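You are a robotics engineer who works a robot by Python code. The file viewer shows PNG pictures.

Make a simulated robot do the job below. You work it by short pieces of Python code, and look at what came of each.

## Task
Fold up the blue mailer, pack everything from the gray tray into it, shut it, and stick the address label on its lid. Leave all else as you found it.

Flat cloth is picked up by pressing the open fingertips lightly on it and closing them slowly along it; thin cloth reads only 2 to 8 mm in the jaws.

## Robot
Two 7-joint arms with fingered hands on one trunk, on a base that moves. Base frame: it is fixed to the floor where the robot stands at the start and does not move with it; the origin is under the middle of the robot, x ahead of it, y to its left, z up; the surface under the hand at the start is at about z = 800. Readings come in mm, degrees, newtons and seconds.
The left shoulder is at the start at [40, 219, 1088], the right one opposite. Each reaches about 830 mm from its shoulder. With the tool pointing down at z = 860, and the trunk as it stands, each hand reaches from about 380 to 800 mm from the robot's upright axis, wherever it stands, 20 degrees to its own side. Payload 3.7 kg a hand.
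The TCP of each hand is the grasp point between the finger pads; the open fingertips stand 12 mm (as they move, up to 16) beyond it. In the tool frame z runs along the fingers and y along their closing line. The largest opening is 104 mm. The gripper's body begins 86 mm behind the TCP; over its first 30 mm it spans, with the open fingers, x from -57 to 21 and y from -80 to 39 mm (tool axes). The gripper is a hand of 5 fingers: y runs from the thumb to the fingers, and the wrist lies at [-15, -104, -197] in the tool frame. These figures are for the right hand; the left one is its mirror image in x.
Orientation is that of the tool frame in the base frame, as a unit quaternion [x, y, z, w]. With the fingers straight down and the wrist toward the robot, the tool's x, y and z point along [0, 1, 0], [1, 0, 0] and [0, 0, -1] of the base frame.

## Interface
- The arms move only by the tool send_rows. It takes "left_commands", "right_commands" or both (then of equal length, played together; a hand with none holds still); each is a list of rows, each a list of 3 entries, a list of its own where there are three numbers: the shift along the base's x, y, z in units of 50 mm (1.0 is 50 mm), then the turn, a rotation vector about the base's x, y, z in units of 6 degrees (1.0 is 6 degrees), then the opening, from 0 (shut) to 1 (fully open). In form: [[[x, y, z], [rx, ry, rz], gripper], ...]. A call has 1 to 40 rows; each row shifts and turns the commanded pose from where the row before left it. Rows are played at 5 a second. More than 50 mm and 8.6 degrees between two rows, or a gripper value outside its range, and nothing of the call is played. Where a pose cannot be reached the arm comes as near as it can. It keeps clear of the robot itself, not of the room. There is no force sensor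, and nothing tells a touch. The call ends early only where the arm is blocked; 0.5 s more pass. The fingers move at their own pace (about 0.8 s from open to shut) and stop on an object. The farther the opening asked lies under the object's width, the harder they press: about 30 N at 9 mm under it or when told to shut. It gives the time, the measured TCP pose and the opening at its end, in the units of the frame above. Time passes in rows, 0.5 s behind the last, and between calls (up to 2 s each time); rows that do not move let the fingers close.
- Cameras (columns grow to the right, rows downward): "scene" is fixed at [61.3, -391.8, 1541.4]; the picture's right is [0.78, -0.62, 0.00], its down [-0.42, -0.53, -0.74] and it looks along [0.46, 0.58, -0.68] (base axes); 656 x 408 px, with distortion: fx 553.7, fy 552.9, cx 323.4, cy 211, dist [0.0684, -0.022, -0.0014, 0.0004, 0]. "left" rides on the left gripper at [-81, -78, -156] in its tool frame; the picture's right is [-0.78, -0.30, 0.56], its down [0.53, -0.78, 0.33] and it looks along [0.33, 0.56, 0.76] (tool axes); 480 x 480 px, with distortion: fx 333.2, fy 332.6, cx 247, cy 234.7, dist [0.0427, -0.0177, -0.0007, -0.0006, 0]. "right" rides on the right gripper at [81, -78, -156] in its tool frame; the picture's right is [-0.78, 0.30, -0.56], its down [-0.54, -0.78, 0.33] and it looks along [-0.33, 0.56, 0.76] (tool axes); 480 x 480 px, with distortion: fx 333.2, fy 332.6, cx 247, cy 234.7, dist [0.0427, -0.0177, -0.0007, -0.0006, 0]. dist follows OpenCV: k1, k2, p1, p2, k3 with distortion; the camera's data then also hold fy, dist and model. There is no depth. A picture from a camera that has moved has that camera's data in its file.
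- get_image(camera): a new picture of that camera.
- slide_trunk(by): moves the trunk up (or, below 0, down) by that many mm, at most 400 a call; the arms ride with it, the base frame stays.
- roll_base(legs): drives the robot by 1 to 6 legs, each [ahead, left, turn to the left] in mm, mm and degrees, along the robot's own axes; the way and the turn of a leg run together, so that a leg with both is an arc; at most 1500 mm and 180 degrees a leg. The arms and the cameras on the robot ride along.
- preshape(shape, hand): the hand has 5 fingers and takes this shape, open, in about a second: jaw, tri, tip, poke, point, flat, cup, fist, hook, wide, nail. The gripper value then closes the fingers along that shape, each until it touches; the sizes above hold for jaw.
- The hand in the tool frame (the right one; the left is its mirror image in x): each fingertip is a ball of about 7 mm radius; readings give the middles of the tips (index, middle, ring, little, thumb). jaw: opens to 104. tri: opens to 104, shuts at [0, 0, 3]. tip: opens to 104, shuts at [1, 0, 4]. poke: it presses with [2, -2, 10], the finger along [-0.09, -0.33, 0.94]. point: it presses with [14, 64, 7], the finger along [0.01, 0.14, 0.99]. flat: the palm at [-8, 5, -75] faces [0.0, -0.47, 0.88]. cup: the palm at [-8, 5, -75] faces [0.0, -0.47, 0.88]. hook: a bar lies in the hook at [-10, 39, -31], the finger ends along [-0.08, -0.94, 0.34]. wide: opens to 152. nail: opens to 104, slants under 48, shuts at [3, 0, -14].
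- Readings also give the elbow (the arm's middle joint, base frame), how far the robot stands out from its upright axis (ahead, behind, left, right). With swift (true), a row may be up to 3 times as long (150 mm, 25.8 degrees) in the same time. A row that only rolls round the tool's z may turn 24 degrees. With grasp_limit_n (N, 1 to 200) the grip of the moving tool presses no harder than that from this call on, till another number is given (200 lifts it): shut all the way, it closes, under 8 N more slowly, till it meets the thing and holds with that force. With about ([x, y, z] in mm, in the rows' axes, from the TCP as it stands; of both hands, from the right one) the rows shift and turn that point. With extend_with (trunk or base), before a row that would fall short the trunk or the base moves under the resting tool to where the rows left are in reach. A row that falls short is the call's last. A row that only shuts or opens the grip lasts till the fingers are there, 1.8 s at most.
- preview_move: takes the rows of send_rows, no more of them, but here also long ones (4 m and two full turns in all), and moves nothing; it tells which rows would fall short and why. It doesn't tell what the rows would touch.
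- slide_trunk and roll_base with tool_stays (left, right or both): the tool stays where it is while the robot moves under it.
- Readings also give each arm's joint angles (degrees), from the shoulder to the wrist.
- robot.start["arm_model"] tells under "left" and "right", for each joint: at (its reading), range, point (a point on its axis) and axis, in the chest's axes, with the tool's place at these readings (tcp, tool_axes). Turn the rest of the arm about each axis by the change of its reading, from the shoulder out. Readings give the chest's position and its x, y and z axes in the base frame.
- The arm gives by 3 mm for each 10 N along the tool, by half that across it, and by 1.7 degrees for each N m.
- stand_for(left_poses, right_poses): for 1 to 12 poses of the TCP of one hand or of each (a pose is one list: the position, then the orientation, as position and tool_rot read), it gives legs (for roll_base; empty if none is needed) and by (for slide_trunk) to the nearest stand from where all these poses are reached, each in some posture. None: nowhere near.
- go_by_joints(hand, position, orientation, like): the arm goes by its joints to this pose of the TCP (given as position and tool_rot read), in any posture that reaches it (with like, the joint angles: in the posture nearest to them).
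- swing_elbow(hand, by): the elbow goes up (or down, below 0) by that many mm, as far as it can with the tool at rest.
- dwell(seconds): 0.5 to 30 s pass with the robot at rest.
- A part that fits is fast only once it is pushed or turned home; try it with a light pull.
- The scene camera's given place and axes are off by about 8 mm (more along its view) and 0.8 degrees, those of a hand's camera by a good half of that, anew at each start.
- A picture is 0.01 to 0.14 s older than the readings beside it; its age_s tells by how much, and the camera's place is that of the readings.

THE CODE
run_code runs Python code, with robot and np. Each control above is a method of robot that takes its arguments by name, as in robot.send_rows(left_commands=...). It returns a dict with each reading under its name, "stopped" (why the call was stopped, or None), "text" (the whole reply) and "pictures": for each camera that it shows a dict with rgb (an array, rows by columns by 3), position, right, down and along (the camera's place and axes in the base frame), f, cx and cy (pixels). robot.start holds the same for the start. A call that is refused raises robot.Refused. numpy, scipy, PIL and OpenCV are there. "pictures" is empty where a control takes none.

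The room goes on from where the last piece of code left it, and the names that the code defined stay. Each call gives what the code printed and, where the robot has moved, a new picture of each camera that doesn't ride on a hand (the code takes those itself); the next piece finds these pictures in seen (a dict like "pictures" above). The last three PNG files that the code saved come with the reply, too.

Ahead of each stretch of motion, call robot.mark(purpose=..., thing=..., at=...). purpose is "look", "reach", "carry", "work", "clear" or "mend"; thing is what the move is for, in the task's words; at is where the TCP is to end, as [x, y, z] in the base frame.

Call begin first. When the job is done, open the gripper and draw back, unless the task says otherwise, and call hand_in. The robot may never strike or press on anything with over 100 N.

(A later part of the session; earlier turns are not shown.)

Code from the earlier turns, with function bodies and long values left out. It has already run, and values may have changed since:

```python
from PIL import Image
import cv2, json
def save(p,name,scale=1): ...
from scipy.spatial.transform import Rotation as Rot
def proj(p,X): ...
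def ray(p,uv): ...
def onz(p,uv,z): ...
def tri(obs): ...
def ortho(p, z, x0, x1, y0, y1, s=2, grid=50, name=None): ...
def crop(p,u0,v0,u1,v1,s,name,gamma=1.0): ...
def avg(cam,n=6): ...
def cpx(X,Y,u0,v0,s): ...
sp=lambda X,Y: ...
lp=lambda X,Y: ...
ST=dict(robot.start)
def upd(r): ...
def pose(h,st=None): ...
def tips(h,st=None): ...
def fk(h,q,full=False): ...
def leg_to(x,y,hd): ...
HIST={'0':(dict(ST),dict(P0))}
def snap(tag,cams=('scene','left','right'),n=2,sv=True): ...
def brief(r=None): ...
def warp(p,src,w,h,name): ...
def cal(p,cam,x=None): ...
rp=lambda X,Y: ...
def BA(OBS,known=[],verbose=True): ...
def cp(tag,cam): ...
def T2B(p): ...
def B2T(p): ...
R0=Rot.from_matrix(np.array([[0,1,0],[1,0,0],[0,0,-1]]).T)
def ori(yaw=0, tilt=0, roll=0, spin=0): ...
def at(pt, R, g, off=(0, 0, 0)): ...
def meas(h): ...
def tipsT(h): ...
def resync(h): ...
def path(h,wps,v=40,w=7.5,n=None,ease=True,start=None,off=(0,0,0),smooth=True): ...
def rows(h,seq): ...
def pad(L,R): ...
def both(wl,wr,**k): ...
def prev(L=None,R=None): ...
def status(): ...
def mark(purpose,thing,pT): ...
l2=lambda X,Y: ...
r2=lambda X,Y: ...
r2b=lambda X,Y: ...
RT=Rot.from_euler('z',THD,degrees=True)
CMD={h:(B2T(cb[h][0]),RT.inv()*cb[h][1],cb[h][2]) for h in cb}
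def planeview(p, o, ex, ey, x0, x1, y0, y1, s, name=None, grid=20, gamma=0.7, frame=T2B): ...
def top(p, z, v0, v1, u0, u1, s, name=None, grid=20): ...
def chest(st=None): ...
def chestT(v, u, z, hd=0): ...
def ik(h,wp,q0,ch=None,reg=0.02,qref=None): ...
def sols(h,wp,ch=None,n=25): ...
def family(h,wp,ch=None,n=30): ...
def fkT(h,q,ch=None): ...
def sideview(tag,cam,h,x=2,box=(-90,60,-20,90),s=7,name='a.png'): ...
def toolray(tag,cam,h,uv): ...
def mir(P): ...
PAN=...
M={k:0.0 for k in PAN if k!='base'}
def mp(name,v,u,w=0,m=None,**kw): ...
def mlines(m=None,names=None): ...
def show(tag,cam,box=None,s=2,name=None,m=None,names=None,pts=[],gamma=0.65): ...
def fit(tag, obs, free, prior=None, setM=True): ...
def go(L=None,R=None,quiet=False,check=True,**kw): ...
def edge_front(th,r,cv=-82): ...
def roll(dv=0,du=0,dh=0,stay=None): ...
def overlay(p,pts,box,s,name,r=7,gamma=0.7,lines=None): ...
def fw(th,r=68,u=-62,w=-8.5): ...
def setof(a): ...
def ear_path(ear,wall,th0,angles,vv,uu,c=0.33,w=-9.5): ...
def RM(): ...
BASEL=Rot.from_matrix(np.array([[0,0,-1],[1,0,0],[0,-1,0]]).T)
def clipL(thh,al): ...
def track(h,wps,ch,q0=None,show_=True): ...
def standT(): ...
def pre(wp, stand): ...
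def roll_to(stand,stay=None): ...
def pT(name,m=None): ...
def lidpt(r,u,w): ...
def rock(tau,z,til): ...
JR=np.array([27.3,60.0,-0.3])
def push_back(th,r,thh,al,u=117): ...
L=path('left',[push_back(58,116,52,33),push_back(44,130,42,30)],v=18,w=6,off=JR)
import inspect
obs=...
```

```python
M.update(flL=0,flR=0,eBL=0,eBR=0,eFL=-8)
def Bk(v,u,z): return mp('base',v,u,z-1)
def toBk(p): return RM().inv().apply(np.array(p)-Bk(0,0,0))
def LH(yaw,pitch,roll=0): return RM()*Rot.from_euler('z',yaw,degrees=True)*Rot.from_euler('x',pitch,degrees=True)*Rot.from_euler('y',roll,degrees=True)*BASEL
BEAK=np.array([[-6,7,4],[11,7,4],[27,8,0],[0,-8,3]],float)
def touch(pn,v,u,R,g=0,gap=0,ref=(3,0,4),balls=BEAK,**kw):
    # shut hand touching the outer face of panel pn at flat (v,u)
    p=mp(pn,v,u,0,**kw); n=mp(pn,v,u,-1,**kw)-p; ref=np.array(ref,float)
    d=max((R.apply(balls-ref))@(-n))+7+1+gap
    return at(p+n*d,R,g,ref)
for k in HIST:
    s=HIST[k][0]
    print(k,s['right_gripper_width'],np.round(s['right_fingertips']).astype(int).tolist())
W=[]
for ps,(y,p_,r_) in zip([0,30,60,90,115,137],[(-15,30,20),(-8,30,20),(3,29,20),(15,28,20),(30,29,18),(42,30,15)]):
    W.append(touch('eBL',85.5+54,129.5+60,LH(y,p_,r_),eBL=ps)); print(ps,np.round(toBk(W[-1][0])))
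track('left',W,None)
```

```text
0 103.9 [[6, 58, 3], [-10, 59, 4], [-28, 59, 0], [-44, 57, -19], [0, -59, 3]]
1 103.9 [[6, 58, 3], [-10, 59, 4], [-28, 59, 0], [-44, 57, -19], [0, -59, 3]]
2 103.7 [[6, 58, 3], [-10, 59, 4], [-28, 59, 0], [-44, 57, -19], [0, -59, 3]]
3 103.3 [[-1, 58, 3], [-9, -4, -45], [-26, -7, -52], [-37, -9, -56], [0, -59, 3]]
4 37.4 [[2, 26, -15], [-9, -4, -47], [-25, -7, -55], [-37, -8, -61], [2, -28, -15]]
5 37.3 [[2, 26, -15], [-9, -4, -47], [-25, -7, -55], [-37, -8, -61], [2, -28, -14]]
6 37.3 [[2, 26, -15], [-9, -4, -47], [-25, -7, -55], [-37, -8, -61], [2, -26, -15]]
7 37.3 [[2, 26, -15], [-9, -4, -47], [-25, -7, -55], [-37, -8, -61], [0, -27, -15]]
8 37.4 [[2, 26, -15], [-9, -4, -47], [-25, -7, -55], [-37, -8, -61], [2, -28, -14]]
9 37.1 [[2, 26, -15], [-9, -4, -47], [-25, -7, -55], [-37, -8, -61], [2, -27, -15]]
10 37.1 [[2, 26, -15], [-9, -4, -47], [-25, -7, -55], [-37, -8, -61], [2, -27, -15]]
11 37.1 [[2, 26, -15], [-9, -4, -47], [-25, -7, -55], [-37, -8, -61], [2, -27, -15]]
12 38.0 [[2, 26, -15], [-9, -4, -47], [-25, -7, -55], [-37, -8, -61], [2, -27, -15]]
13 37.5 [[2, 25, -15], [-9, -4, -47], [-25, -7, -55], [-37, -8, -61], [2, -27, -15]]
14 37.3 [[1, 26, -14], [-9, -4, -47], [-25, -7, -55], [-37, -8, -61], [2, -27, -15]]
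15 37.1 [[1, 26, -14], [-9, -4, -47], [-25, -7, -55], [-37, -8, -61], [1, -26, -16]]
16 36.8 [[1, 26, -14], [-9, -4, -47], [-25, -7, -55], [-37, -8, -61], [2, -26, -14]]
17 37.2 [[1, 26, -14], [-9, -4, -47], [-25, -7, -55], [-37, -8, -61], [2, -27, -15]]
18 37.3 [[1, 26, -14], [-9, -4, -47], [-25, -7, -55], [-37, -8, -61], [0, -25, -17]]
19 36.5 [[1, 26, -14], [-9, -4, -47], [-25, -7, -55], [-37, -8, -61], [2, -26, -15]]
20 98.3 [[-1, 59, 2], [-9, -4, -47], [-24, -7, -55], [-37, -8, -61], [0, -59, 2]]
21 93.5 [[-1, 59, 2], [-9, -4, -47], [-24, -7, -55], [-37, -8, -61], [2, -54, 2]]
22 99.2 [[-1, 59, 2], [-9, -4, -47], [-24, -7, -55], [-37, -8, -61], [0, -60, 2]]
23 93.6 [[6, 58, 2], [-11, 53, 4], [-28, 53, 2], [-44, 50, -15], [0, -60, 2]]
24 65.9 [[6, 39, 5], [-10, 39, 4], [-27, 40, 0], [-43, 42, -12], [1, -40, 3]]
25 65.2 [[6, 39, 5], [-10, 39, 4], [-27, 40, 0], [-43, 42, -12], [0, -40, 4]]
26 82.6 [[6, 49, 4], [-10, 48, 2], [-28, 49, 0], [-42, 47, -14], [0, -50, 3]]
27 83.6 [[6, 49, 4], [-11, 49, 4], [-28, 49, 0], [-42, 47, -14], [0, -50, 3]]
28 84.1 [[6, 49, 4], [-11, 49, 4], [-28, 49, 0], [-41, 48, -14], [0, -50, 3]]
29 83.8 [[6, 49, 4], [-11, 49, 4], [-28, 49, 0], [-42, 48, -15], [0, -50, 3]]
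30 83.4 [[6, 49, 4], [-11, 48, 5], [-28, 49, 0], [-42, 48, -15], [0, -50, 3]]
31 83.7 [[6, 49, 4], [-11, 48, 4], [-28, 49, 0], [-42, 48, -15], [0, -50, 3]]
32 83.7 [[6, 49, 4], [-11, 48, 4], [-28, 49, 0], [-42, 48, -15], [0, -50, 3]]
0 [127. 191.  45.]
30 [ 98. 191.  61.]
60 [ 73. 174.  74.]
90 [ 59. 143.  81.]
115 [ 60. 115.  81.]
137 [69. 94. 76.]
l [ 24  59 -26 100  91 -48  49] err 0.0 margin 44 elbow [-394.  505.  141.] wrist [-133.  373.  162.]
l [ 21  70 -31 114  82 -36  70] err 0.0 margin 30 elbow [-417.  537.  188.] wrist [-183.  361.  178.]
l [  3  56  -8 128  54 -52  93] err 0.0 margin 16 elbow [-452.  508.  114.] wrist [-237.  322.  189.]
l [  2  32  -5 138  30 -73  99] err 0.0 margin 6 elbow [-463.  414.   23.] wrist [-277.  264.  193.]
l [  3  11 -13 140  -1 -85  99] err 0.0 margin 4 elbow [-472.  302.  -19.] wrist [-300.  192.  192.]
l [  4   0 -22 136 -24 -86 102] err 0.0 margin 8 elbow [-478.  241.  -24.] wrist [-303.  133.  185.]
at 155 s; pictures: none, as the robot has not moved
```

```python
JO=np.array([[6,59,3],[-11,59,4],[-28,60,0],[-43,57,-19],[0,-60,2]],float); JS=np.array([[6,7,4],[-11,7,4],[-27,8,0],[-42,10,-12],[0,-8,3]],float)
CURL=np.array([[-9,-4,-46],[-25,-7,-54],[-37,-8,-59]],float)
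SHAPE={'left':'jaw','right':'jaw'}
def tipsof(shape,g):
    t=JS+(JO-JS)*g
    if shape in('tip','nail'):
        t[0]=[1-2*g,7+52*g,4]; t[1:4]=CURL
        if shape=='nail' and g<0.46: t[0,2]=t[4,2]=-15
    if shape=='tri': t[2:4]=CURL[1:]
    return t
def spheres(h,wp,shape=None):
    p,R,g=wp; t=tipsof(shape or SHAPE[h],g); S=[]
    mc=np.array([[10,31,-76],[-10,31,-78],[-29,30,-80],[-47,26,-85]],float)
    for i,nm in enumerate(['idx','mid','ring','lit']):
        if t[i,2]<-40:
            k=np.array([mc[i,0],22+(mc[i,1]-31),mc[i,2]+44]); ch=[mc[i],(mc[i]+k)/2,k,(k+t[i])/2+[0,0,9],t[i]]
            S+=[(nm+str(j),c,r) for j,(c,r) in enumerate(zip(ch,[10,9.5,9,8,7]))]
        else: S+=[(nm+str(j),mc[i]+(t[i]-mc[i])*a,10-3*a) for j,a in enumerate(np.linspace(0,1,7))]
    tb=np.array([0,-32,-90.])
    S+=[('th'+str(j),tb+(t[4]-tb)*a,r) for j,(a,r) in enumerate(zip(np.linspace(0,1,7),[20,19,16,11,9.5,8.5,7]))]
    for x in(0,-18,-36):
        for j,(y,z) in enumerate([(12,-92),(-10,-108),(-35,-125),(-58,-145)]): S.append(('body',np.array([x*(1-0.1*j)-2*j,y,z]),21+2*j))
    S+=[('wr0',np.array([-15,-80,-170.]),38),('wr',np.array([-15,-104,-197.]),45),('cam',np.array([86,-86,-168.]),24),('cam2',np.array([50,-90,-175.]),12)]
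    C=np.array([s[1] for s in S])*([-1,1,1] if h=='left' else [1,1,1])
    return [s[0] for s in S],p+R.apply(C),np.array([s[2] for s in S])
def pdist(pn,C,m):
    R,t=pT(pn,m); L=(C-t)@R; poly=np.array(PAN[pn][3],np.float32).reshape(-1,1,2)
    d2=np.array([max(0,-cv2.pointPolygonTest(poly,(float(a),float(b)),True)) for a,b in L[:,:2]])
    return np.hypot(d2,np.maximum(np.abs(L[:,2]-1)-1,0))
def clr(h,wp,lim=12,shape=None,other=None,skip=(),**kw):
    m=dict(M); m.update(kw); N,C,r=spheres(h,wp,shape); out=[]
    for pn in PAN:
        if pn in skip: continue
        d=pdist(pn,C,m)-r; i=np.argmin(d)
        if d[i]<lim: out.append(f'{pn}:{N[i]} {d[i]:.0f}')
    e=np.maximum(-206+0.054*C[:,1]-C[:,0],0); d=np.hypot(e,np.maximum(C[:,2],0))-r; i=np.argmin(d)
    if d[i]<lim: out.append(f'BENCH:{N[i]} {d[i]:.0f}')
    o='left' if h=='right' else 'right'; N2,C2,r2=spheres(o,other or (*meas(o),CMD[o][2]))
    D=np.linalg.norm(C[:,None]-C2[None],axis=2)-r[:,None]-r2[None]; i,j=np.unravel_index(np.argmin(D),D.shape)
    if D[i,j]<40: out.append(f'HAND:{N[i]}-{N2[j]} {D[i,j]:.0f}')
    return ', '.join(out)
def showhand(tag,cam,hs,name,s=2,box=None):
    p=cp(tag,cam); box=box or (0,0,p['rgb'].shape[1],p['rgb'].shape[0]); im=np.ascontiguousarray(crop(p,*box,s,name,0.7))
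    for h in hs:
        st=HIST[tag][0]; pb,Rb=pose(h,st); N,C,r=spheres(h,(B2T(pb),RT.inv()*Rb,st[h+'_gripper_width']/104))
        for c,rr in zip(T2B(C),r):
            d=(c-p['position'])@p['along']
            if d>40:
                uv=(proj(p,c)[0]-box[:2]+0.5)*s
                if abs(uv).max()<3000: cv2.circle(im,(int(uv[0]),int(uv[1])),int(rr*p['f']/d*s),(255,60,60),1)
    Image.fromarray(im).save(name)
showhand('32','scene',['left','right'],'a.png',4,(0,60,260,408)); showhand('32','right',['right'],'b.png'); showhand('32','left',['left'],'c.png')
```

```text
at 155 s; pictures: a.png, b.png, c.png
```

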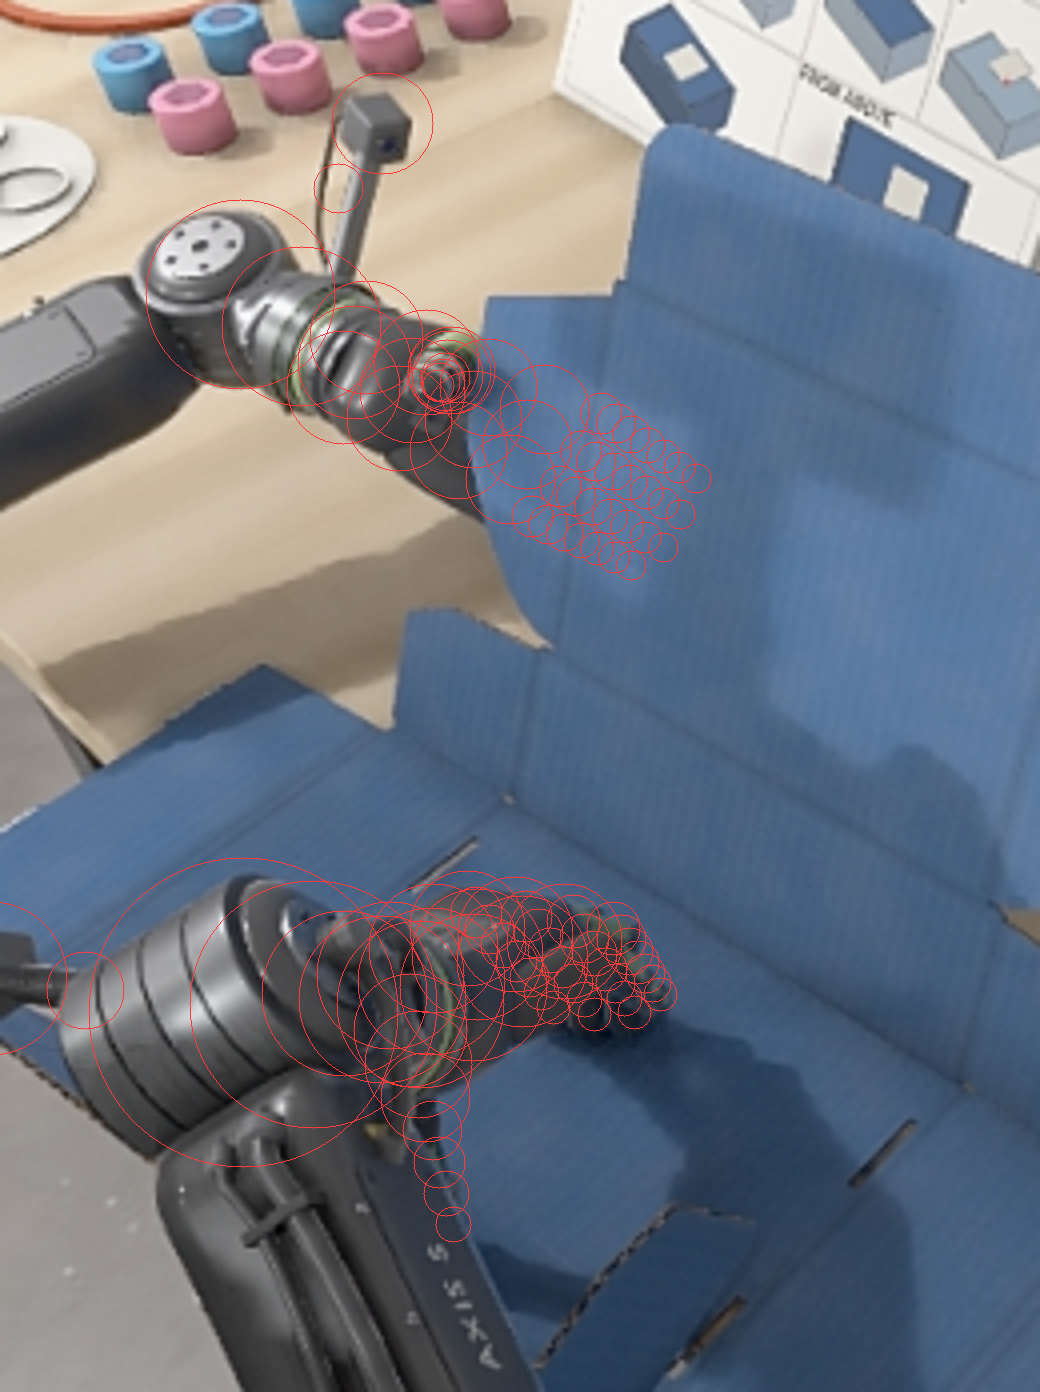

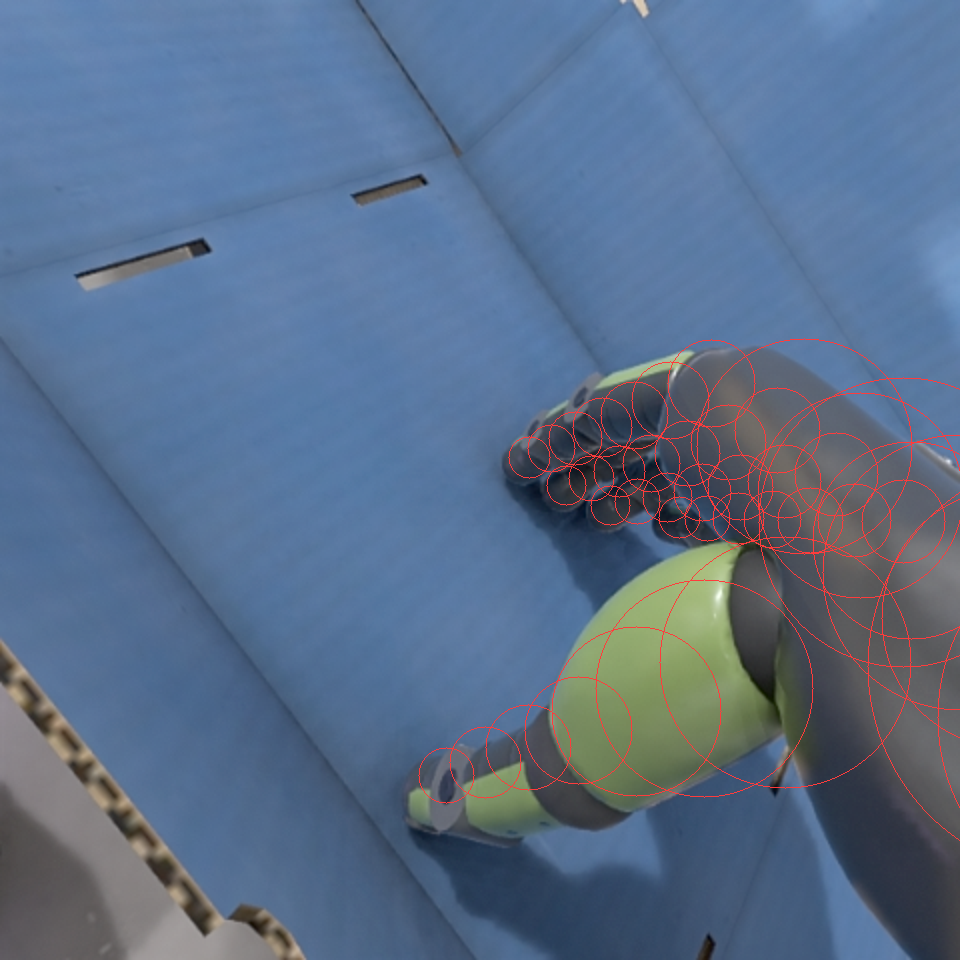

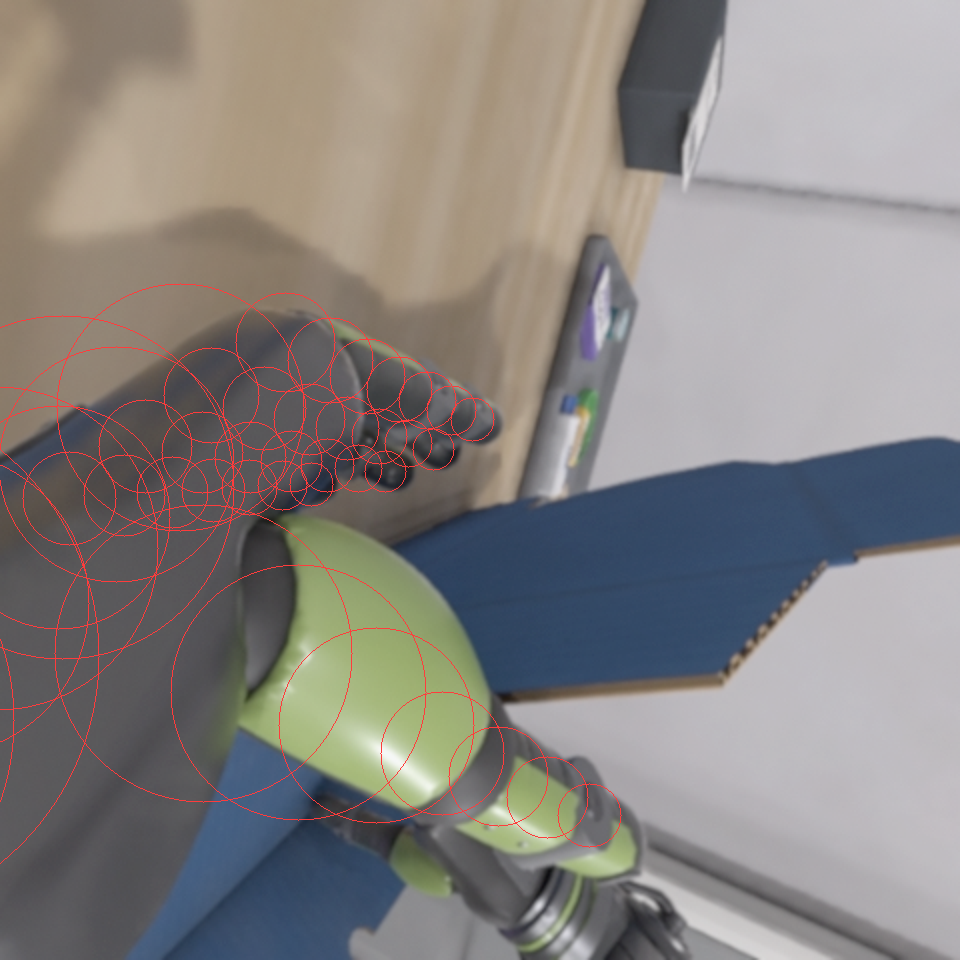

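```python
src=inspect.getsource(spheres).replace("S+=[('th'+str(j),tb+(t[4]-tb)*a,r) for j,(a,r) in enumerate(zip(np.linspace(0,1,7),[20,19,16,11,9.5,8.5,7]))]",
 "S+=[('th'+str(j),tb+(t[4]-tb)*a+np.array([0,-b,0]),r) for j,(a,r,b) in enumerate(zip(np.linspace(0,1,7),[20,20,18,12,10.5,9.5,7],[-3,0,2,4,4,3,0]))]").replace("mc[i]+(t[i]-mc[i])*a,10-3*a","mc[i]+(t[i]-mc[i])*a+np.array([0,12*a*(1-a),0]),10.5-3.5*a")
exec(src)
print(np.round(toBk(CMD['left'][0])))
A=[at(Bk(178,212,128),clipL(50,26),1), at(Bk(176,243,95),LH(-18,18,28),0.45), at(Bk(152,218,48),LH(-15,30,20),0)]
W=[]; PS=[0,30,60,90,115,137]
for ps,(y,p_,r_) in zip(PS,[(-15,30,20),(-12,30,20),(-7,30,20),(0,30,20),(6,30,20),(10,30,20)]):
    W.append(touch('eBL',85.5+52,129.5+60,LH(y,p_,r_),eBL=ps,gap=2 if ps==0 else 0))
La=path('left',A+[W[0]],v=32)
for w in La: print(np.round(toBk(w[0])),round(w[2],2),clr('left',w))
for ps,w in zip(PS,W): print(ps,np.round(toBk(w[0])),clr('left',w,eBL=ps))
track('left',A+W,None)
```

```text
[170. 147. 142.]
[172. 163. 139.] 1.0 
[176. 192. 134.] 1.0 
[178. 212. 128.] 1.0 
[179. 222. 122.] 0.89 
[179. 231. 117.] 0.78 
[178. 237. 112.] 0.67 
[178. 241. 105.] 0.56 
[176. 243.  96.] 0.46 
[168. 236.  73.] 0.24 
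[153. 219.  49.] 0.02 BENCH:lit6 10
[138. 202.  43.] 0.0 eBL:th5 2, BENCH:lit6 5
[128. 191.  42.] 0.0 eBL:th5 -8, BENCH:lit6 4
0 [128. 191.  42.] eBL:th5 -8, BENCH:lit6 4
30 [ 97. 191.  59.] eBL:th5 -3
60 [ 72. 173.  73.] eBL:th6 -0
90 [ 59. 143.  80.] eBL:idx6 -0
115 [ 59. 118.  80.] eBL:idx6 0
137 [66. 97. 75.] eBL:idx6 0
l [ 34  42 -16  65 125 -76  47] err 0.0 margin 39 elbow [-337.  439.  107.] wrist [-44. 443. 121.]
l [ 35  55 -22  79 107 -66  41] err 0.0 margin 49 elbow [-359.  488.  147.] wrist [-71. 447. 190.]
l [ 28  59 -28  93  98 -50  41] err 0.0 margin 51 elbow [-384.  505.  150.] wrist [-110.  402.  165.]
l [ 28  62 -33 100  95 -44  48] err 0.0 margin 44 elbow [-390.  513.  159.] wrist [-132.  373.  160.]
l [ 29  72 -41 111  92 -34  60] err 0.0 margin 33 elbow [-408.  538.  202.] wrist [-172.  366.  176.]
l [ 29  76 -43 122  72 -31  86] err 0.0 margin 22 elbow [-416.  546.  219.] wrist [-211.  339.  190.]
l [ 20  67 -32 130  49 -44 108] err 0.0 margin 14 elbow [-415.  529.  173.] wrist [-241.  294.  197.]
l [ 15  51 -24 133  37 -61 110] err 0.0 margin 11 elbow [-413.  483.   99.] wrist [-254.  257.  197.]
l [ 13  36 -20 133  29 -72 105] err 0.0 margin 11 elbow [-414.  422.   43.] wrist [-254.  227.  193.]
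at 155 s; pictures: none, as the robot has not moved
```

```python
A=[at(Bk(178,212,128),clipL(50,26),1), at(Bk(174,238,95),LH(-18,20,26),0.4), at(Bk(156,216,57),LH(-15,31,20),0)]
W=[]
for ps,r,(y,p_,r_) in zip(PS,[59,55,53,52,52,52],[(-15,32,20),(-12,31,20),(-7,30,20),(0,30,20),(6,30,20),(10,30,20)]):
    W.append(touch('eBL',85.5+r,129.5+60,LH(y,p_,r_),eBL=ps,gap=7 if ps==0 else 0))
mark('reach','back-left ear of the mailer',W[0][0])
La=path('left',A+[W[0]],v=32)
if go(La,quiet=True):
    mark('work','back-left ear of the mailer',W[-1][0])
    go(path('left',W[1:],v=16))
M['eBL']=137
snap('33'); show('33','scene',(0,100,330,408),3.5,'a.png'); show('33','left',None,2,'b.png'); show('33','right',None,2,'c.png')
```

```text
t 161.7 stopped None base [-256.9, 158.2, 4.3] chest z 1091.1
left T [-115.4   97.4   77.2] dev [-1.5 -0.7  1.8] rot [0.2 0.  0.2] w 0.0 q [18, 44, -27, 134, 29, -68, 114]
    idx [-103.8   93.9   78.2] mid [-117.7   98.    68.8] thumb [-110.2   99.1   77.4] tool [-7.3, 8.3, 5.0] [-1.9, 5.1, -0.4]
right T [-196.6   -9.3   15.1] dev [ 0.5 -0.4  8.3] rot [ 0.8 -1.7 -0. ] w 83.9 q [49, 25, -63, 124, 36, -87, 40]
    idx [-157.6   20.5   11. ] mid [-149.     5.    10.4] thumb [-240.1  -33.9   12.9] tool [6.4, 48.7, 3.5] [0.5, -50.0, 2.8]
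at 162 s; pictures: scene, a.png, b.png, c.png
```

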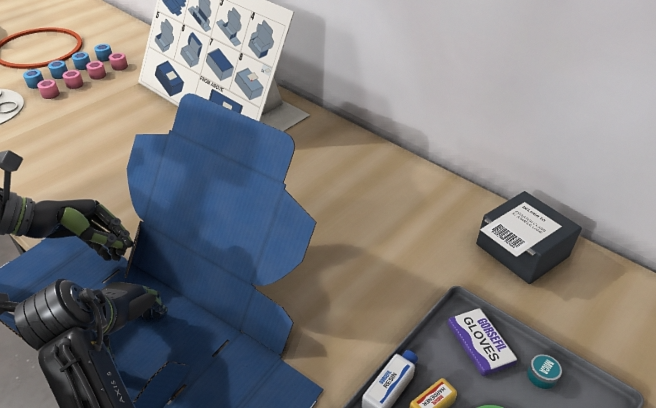

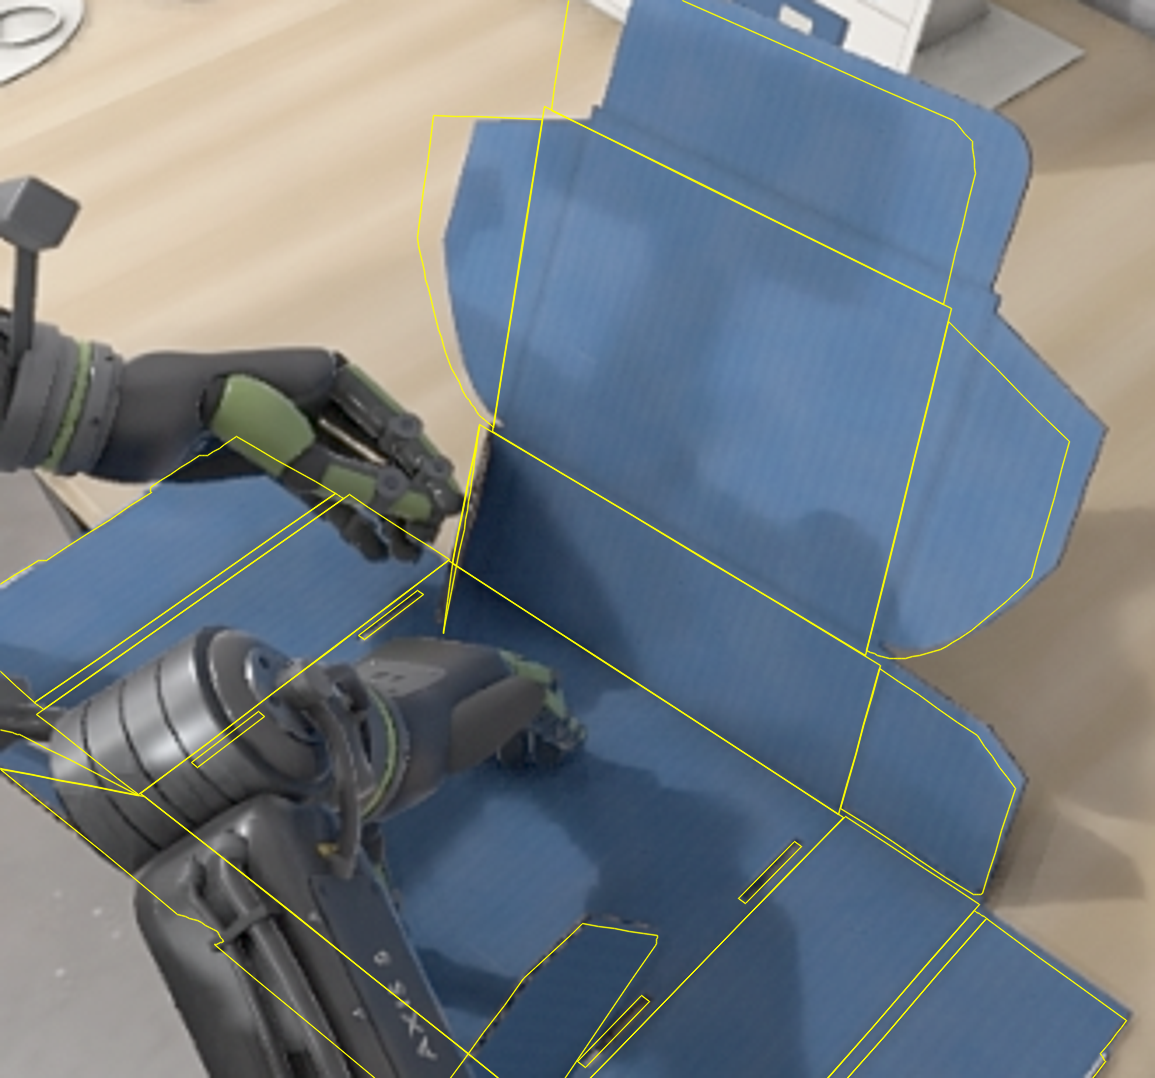

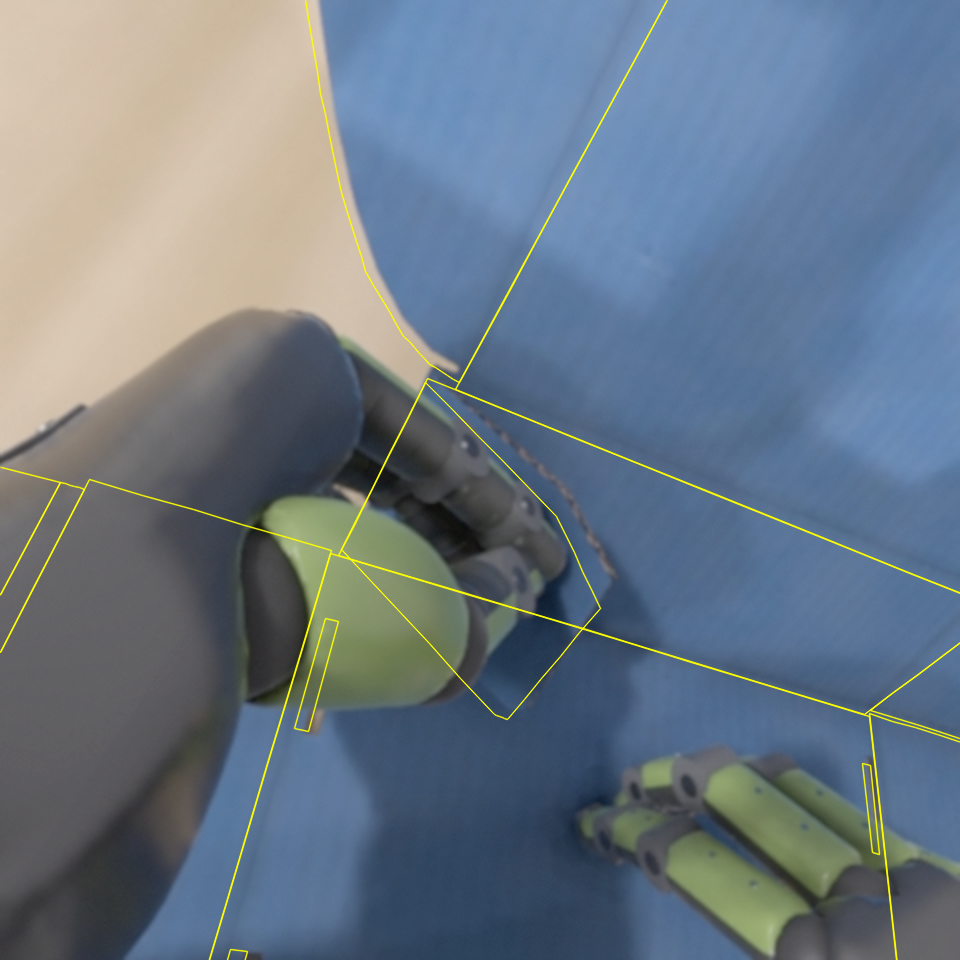

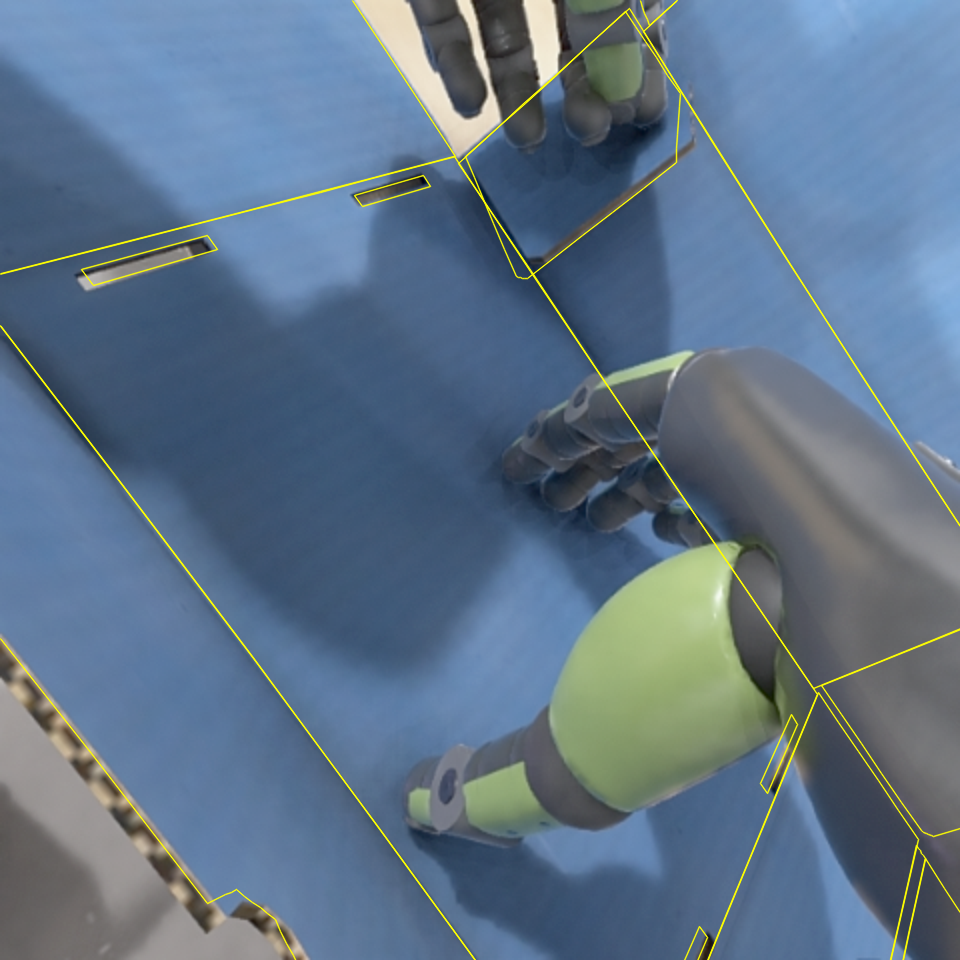

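```python
print(ST['trunk travel'] if 'trunk travel' in ST else [k for k in ST])
BEAK=np.array([[-7,8,5],[11,7,4],[27,8,0],[-2,4,0]],float)
BASER=Rot.from_matrix(np.array([[0,0,1],[1,0,0],[0,1,0]],float).T)
def RH(yaw,pitch,roll=0): return RM()*Rot.from_euler('z',-yaw,degrees=True)*Rot.from_euler('x',-pitch,degrees=True)*Rot.from_euler('y',roll,degrees=True)*BASER
BEAKR=BEAK*[-1,1,1]
M.update(front=58,eBL=72)
PF=[-10,20,55,90,115,137]
WF=[touch('eFL',-85.5-r,129.5+60,LH(y,p_,r_),eFL=ps) for ps,r,(y,p_,r_) in zip(PF,[52]*6,[(12,18,-18),(8,20,-18),(0,23,-18),(-8,25,-18),(-14,27,-18),(-18,28,-18)])]
SS=[0,25,55,90,124]
WS=[touch('sL',v,132.5+62,LH(y,p_,0),sL=s) for s,v,(y,p_) in zip(SS,[-58,-55,-35,-10,0],[(0,-15),(0,-8),(0,3),(0,18),(0,38)])]
WB=[touch('eBR',85.5+r,-129.5-60,RH(y,p_,r_),ref=(-3,0,4),balls=BEAKR,eBR=ps) for ps,r,(y,p_,r_) in zip(PS,[59,55,53,52,52,52],[(-15,32,20),(-12,31,20),(-7,30,20),(0,30,20),(6,30,20),(10,30,20)])]
W2=[at(Bk(0,-125,100),RH(0,14),1),at(Bk(0,-125,72),RH(0,14),0)]
HL=[at(Bk(0,20,8),RM()*ori(-30,0),0.8)]
RO=[at(Bk(0,130,z),RM()*ori(-90,t),1) for z,t in[(130,30),(60,10),(25,0)]]
hold=[CMD['right']]
for st in [(-583,43,1091,-7.8),(-583,43,1200,-7.8),(-690,43,1091,-7.8),(-670,20,1130,0),(-650,0,1150,0),(-700,0,1120,0),(-680,-20,1091,4)]:
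    ch=chestT(*st); o=[]
    for nm,h,Wp in[('eFL','left',WF),('side','left',WS),('holdL','left',HL),('roll','left',RO),('hold','right',hold),('eBR','right',WB),('2bar','right',W2)]:
        q,out=track(h,Wp,ch,show_=False); o.append(f'{nm} e{max(a for a,b in out):.0f} m{min(b for a,b in out):.0f}')
    print(st,' | '.join(o))
```

```text
['stopped', 'text', 'time_s', 'left_position', 'left_tool_rot', 'left_gripper_width', 'left_shape', 'left_fingertips', 'left_joint angles', 'left_elbow', 'right_position', 'right_tool_rot', 'right_gripper_width', 'right_shape', 'right_fingertips', 'right_joint angles', 'right_elbow', 'trunk travel left (down, up)', 'robot x, y, heading', 'stands out', 'chest position', 'chest axes', 'pictures', 'arm_model', "left joints allow a turn about the tool's z of", "right joints allow a turn about the tool's z of", 'right hand out of reach, approached as far as the arm can']
(-583, 43, 1091, -7.8) eFL e0 m1 | side e0 m0 | holdL e0 m20 | roll e0 m9 | hold e0 m22 | eBR e0 m32 | 2bar e0 m36
(-583, 43, 1200, -7.8) eFL e0 m18 | side e0 m9 | holdL e0 m30 | roll e0 m0 | hold e0 m32 | eBR e0 m42 | 2bar e0 m50
(-690, 43, 1091, -7.8) eFL e0 m14 | side e0 m25 | holdL e0 m34 | roll e0 m0 | hold e0 m38 | eBR e19 m6 | 2bar e0 m50
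(-670, 20, 1130, 0) eFL e0 m23 | side e0 m31 | holdL e0 m40 | roll e0 m0 | hold e0 m39 | eBR e0 m33 | 2bar e0 m51
(-650, 0, 1150, 0) eFL e0 m27 | side e0 m30 | holdL e0 m40 | roll e0 m0 | hold e0 m38 | eBR e0 m43 | 2bar e0 m47
(-700, 0, 1120, 0) eFL e0 m27 | side e0 m37 | holdL e0 m42 | roll e0 m0 | hold e0 m40 | eBR e2 m6 | 2bar e0 m52
(-680, -20, 1091, 4) eFL e0 m23 | side e0 m34 | holdL e0 m38 | roll e0 m0 | hold e0 m32 | eBR e0 m41 | 2bar e0 m43
at 162 s; pictures: none, as the robot has not moved
```

```python
print(ST['trunk travel left (down, up)'])
def LP(t,lean,yaw=0): return RM()*Rot.from_euler('z',yaw,degrees=True)*Rot.from_euler('y',-lean,degrees=True)*ori(-90,t)
def RP(t,lean,yaw=0): return RM()*Rot.from_euler('z',-yaw,degrees=True)*Rot.from_euler('y',-lean,degrees=True)*ori(90,t)
for st in [(-650,0,1150,0),(-650,30,1150,-8),(-650,50,1100,-8),(-660,60,1150,-4)]:
    ch=chestT(*st); print(st)
    for lean,yaw in[(0,0),(20,0),(35,0),(20,15),(0,25)]:
        RO=[at(Bk(0,130,z),LP(t,lean,yaw),1) for z,t in[(130,40),(60,15),(25,0)]]
        q,out=track('left',RO,ch,show_=False); print('  ',lean,yaw,[(round(a),round(b)) for a,b in out],np.round(q).astype(int))
```

```text
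[-328.0, 144.0]
(-650, 0, 1150, 0)
   0 0 [(0, 55), (0, 19), (0, 0)] [ 109   29 -147   91   -8   28   88]
   20 0 [(0, 48), (0, 13), (1, 0)] [ 110   35 -147  107  -71    2  135]
   35 0 [(0, 43), (0, 20), (0, 27)] [  88   51 -120  116   28  -22    9]
   20 15 [(0, 35), (0, 21), (0, 6)] [  53   50  -70  113 -126   50  166]
   0 25 [(0, 33), (0, 5), (0, 0)] [ 111   33 -147  103  -53    7  151]
(-650, 30, 1150, -8)
   0 0 [(0, 46), (0, 15), (0, 0)] [ 110   38 -147   99  -20   22  100]
   20 0 [(0, 39), (0, 21), (0, 14)] [  75   59  -98  114 -113   33  158]
   35 0 [(0, 35), (0, 24), (0, 22)] [  25   53  -45  122 -138   49  147]
   20 15 [(0, 27), (0, 23), (0, 25)] [ 65  58 -88 119  45 -44   6]
   0 25 [(0, 26), (0, 8), (0, 33)] [  89   55 -114  110   75  -30    9]
(-650, 50, 1100, -8)
   0 0 [(0, 42), (0, 15), (0, 0)] [ 118   36 -147  102  -22   24  108]
   20 0 [(0, 35), (0, 13), (0, 7)] [  90   56 -108  118 -109   34  165]
   35 0 [(0, 30), (0, 20), (0, 16)] [  39   54  -53  126 -136   54  156]
   20 15 [(0, 22), (0, 20), (0, 22)] [ 77  56 -93 122  51 -48  10]
   0 25 [(0, 21), (0, 25), (0, 31)] [ 47  48 -51 113  67 -67  -1]
(-660, 60, 1150, -4)
   0 0 [(0, 51), (0, 13), (0, 0)] [ 109   25 -147   92   -6   22   92]
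   20 0 [(0, 43), (0, 12), (0, 5)] [ 108   33 -142  108   38   -8   32]
   35 0 [(0, 39), (0, 29), (0, 25)] [  35   43  -53  116 -139   52  147]
   20 15 [(0, 31), (0, 29), (0, 31)] [ 73  46 -96 113  46 -43   9]
   0 25 [(0, 30), (0, 34), (0, 41)] [ 66  45 -83 103  71 -47   2]
at 162 s; pictures: none, as the robot has not moved
```

```python
RO=[at(Bk(0,130,z),LP(t,30,8),1) for z,t in[(130,45),(90,30),(60,18),(25,8)]]
RR=[at(Bk(0,-130,z),RP(t,30,8),1) for z,t in[(130,45),(90,30),(60,18),(25,8)]]
for st in [(-680,0,1091,0),(-680,20,1091,-2),(-690,20,1091,0),(-675,0,1091,-3),(-700,30,1091,2),(-680,40,1091,0)]:
    ch=chestT(*st); o=[]
    for nm,h,Wp in[('eFL','left',WF),('side','left',WS),('holdL','left',HL),('roll','left',RO),('hold','right',hold),('eBR','right',WB),('2bar','right',W2),('rollR','right',RR)]:
        q,out=track(h,Wp,ch,show_=False); o.append(f'{nm} e{max(a for a,b in out):.0f} m{min(b for a,b in out):.0f}')
    print(st,' | '.join(o))
track('left',RO,chestT(-680,10,1091,0))
for ps,w in zip(PF,WF): print(ps,np.round(toBk(w[0])),clr('left',w,eFL=ps))
M['eFL']=72
for s,w in zip(SS,WS): print(s,np.round(toBk(w[0])),clr('left',w,sL=s,eFL=max(72,s+15),eBL=max(72,s+15)))
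M['eFL']=-8
```

```text
(-680, 0, 1091, 0) eFL e0 m19 | side e0 m30 | holdL e0 m36 | roll e0 m12 | hold e0 m34 | eBR e0 m37 | 2bar e0 m47 | rollR e0 m41
(-680, 20, 1091, -2) eFL e0 m17 | side e0 m28 | holdL e0 m35 | roll e0 m14 | hold e0 m35 | eBR e0 m27 | 2bar e0 m51 | rollR e0 m38
(-690, 20, 1091, 0) eFL e0 m19 | side e0 m32 | holdL e0 m37 | roll e0 m15 | hold e0 m36 | eBR e0 m24 | 2bar e0 m51 | rollR e0 m31
(-675, 0, 1091, -3) eFL e0 m18 | side e0 m27 | holdL e0 m35 | roll e0 m10 | hold e0 m34 | eBR e0 m33 | 2bar e0 m49 | rollR e0 m42
(-700, 30, 1091, 2) eFL e0 m20 | side e0 m36 | holdL e0 m38 | roll e0 m17 | hold e0 m37 | eBR e0 m16 | 2bar e0 m53 | rollR e0 m37
(-680, 40, 1091, 0) eFL e0 m16 | side e0 m30 | holdL e0 m35 | roll e0 m18 | hold e0 m36 | eBR e0 m28 | 2bar e0 m51 | rollR e0 m38
l [ 64  61 -75 101 -18  35  61] err 0.0 margin 43 elbow [-487.  497.  224.] wrist [-248.  330.  194.]
l [  95   60 -114  108   -8   16   56] err 0.0 margin 33 elbow [-467.  493.  299.] wrist [-269.  300.  200.]
l [ 109   51 -133  112   16    2   39] err 0.0 margin 14 elbow [-439.  466.  349.] wrist [-280.  268.  202.]
l [ 105   48 -130  113   39  -12   16] err 0.0 margin 17 elbow [-421.  452.  337.] wrist [-286.  237.  189.]
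-10 [-137.  188.   35.] eFL:idx5 -8
20 [-111.  195.   51.] eFL:idx5 -3
55 [-80. 180.  70.] eFL:idx6 0
90 [-63. 145.  81.] eFL:idx6 -0
115 [-64. 116.  81.] eFL:idx6 -0
137 [-72.  95.  75.] eFL:th6 0
0 [-58. 199. -14.] sL:idx6 -0, tL:idx5 2, iL:idx5 4
25 [-55. 200.  16.] sL:idx6 -0, tL:idx6 6, iL:idx5 7
55 [-35. 183.  47.] sL:idx6 0, tL:idx6 4, iL:idx6 9, BENCH:lit0 1
90 [-10. 146.  67.] sL:idx6 -0, tL:idx6 3, iL:idx6 8
124 [ -0. 106.  62.] sL:idx6 0, tL:idx6 3, iL:idx6 8
at 162 s; pictures: none, as the robot has not moved
```

```python
STAND=(-685,25,0)
tgt=at(Bk(-85,250,105),LH(10,22,-8),0); w1=pre(tgt,STAND); print(np.round(toBk(w1[0])))
Lw=path('left',[at(Bk(52,135,84),LH(5,28,14),0),w1],v=30)
for w in Lw: print(np.round(toBk(w[0])),clr('left',w,eBL=72))
mark('clear','back-left ear of the mailer',w1[0])
if go(Lw,quiet=True):
    mark('reach','front-left ear of the mailer',tgt[0])
    roll_to(STAND,stay='right'); resync('left')
print(standT())
snap('34'); show('34','scene',None,2,'a.png'); show('34','left',None,2,'b.png'); show('34','right',None,2,'c.png')
```

```text
[ 39. 201. 105.]
[ 62. 108.  78.] eBL:ring4 -7
[ 54. 127.  82.] eBL:mid5 -4
[ 49. 147.  87.] eBL:mid6 -7
[ 44. 165.  93.] eBL:idx6 1
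[ 41. 182.  98.] 
[ 39. 195. 103.] 
[ 39. 201. 105.] 
t 166.7 stopped None base [-353.4, 118.7, 11.7] chest z 1090.9
left T [-277.2  238.   104.3] dev [-1.4  2.1 -0.7] rot [ 0.1 -0.1  0.4] w 0.0 q [-37, 79, 11, 128, 39, 2, 98]
    idx [-271.6  233.   110.7] mid [-276.6  239.9   91.7] thumb [-270.7  241.8  105. ] tool [-7.6, 5.3, 3.4] [1.2, 7.1, -2.2]
right T [-196.8   -9.4   15.1] dev [ 0.3 -0.5  8.3] rot [ 0.9 -1.5 -0.1] w 84.1 q [52, 26, -58, 107, 40, -80, 34]
    idx [-157.8   20.4   11. ] mid [-149.2    4.8   10.2] thumb [-240.4  -33.9   13. ] tool [6.4, 48.7, 3.5] [0.5, -50.0, 2.8]
robot in T [-685.5   25.     0. ]
(np.float64(-685.5465584402289), np.float64(25.027634594342018), np.float64(-0.41079787378341415))
at 168 s; pictures: scene, a.png, b.png, c.png
```

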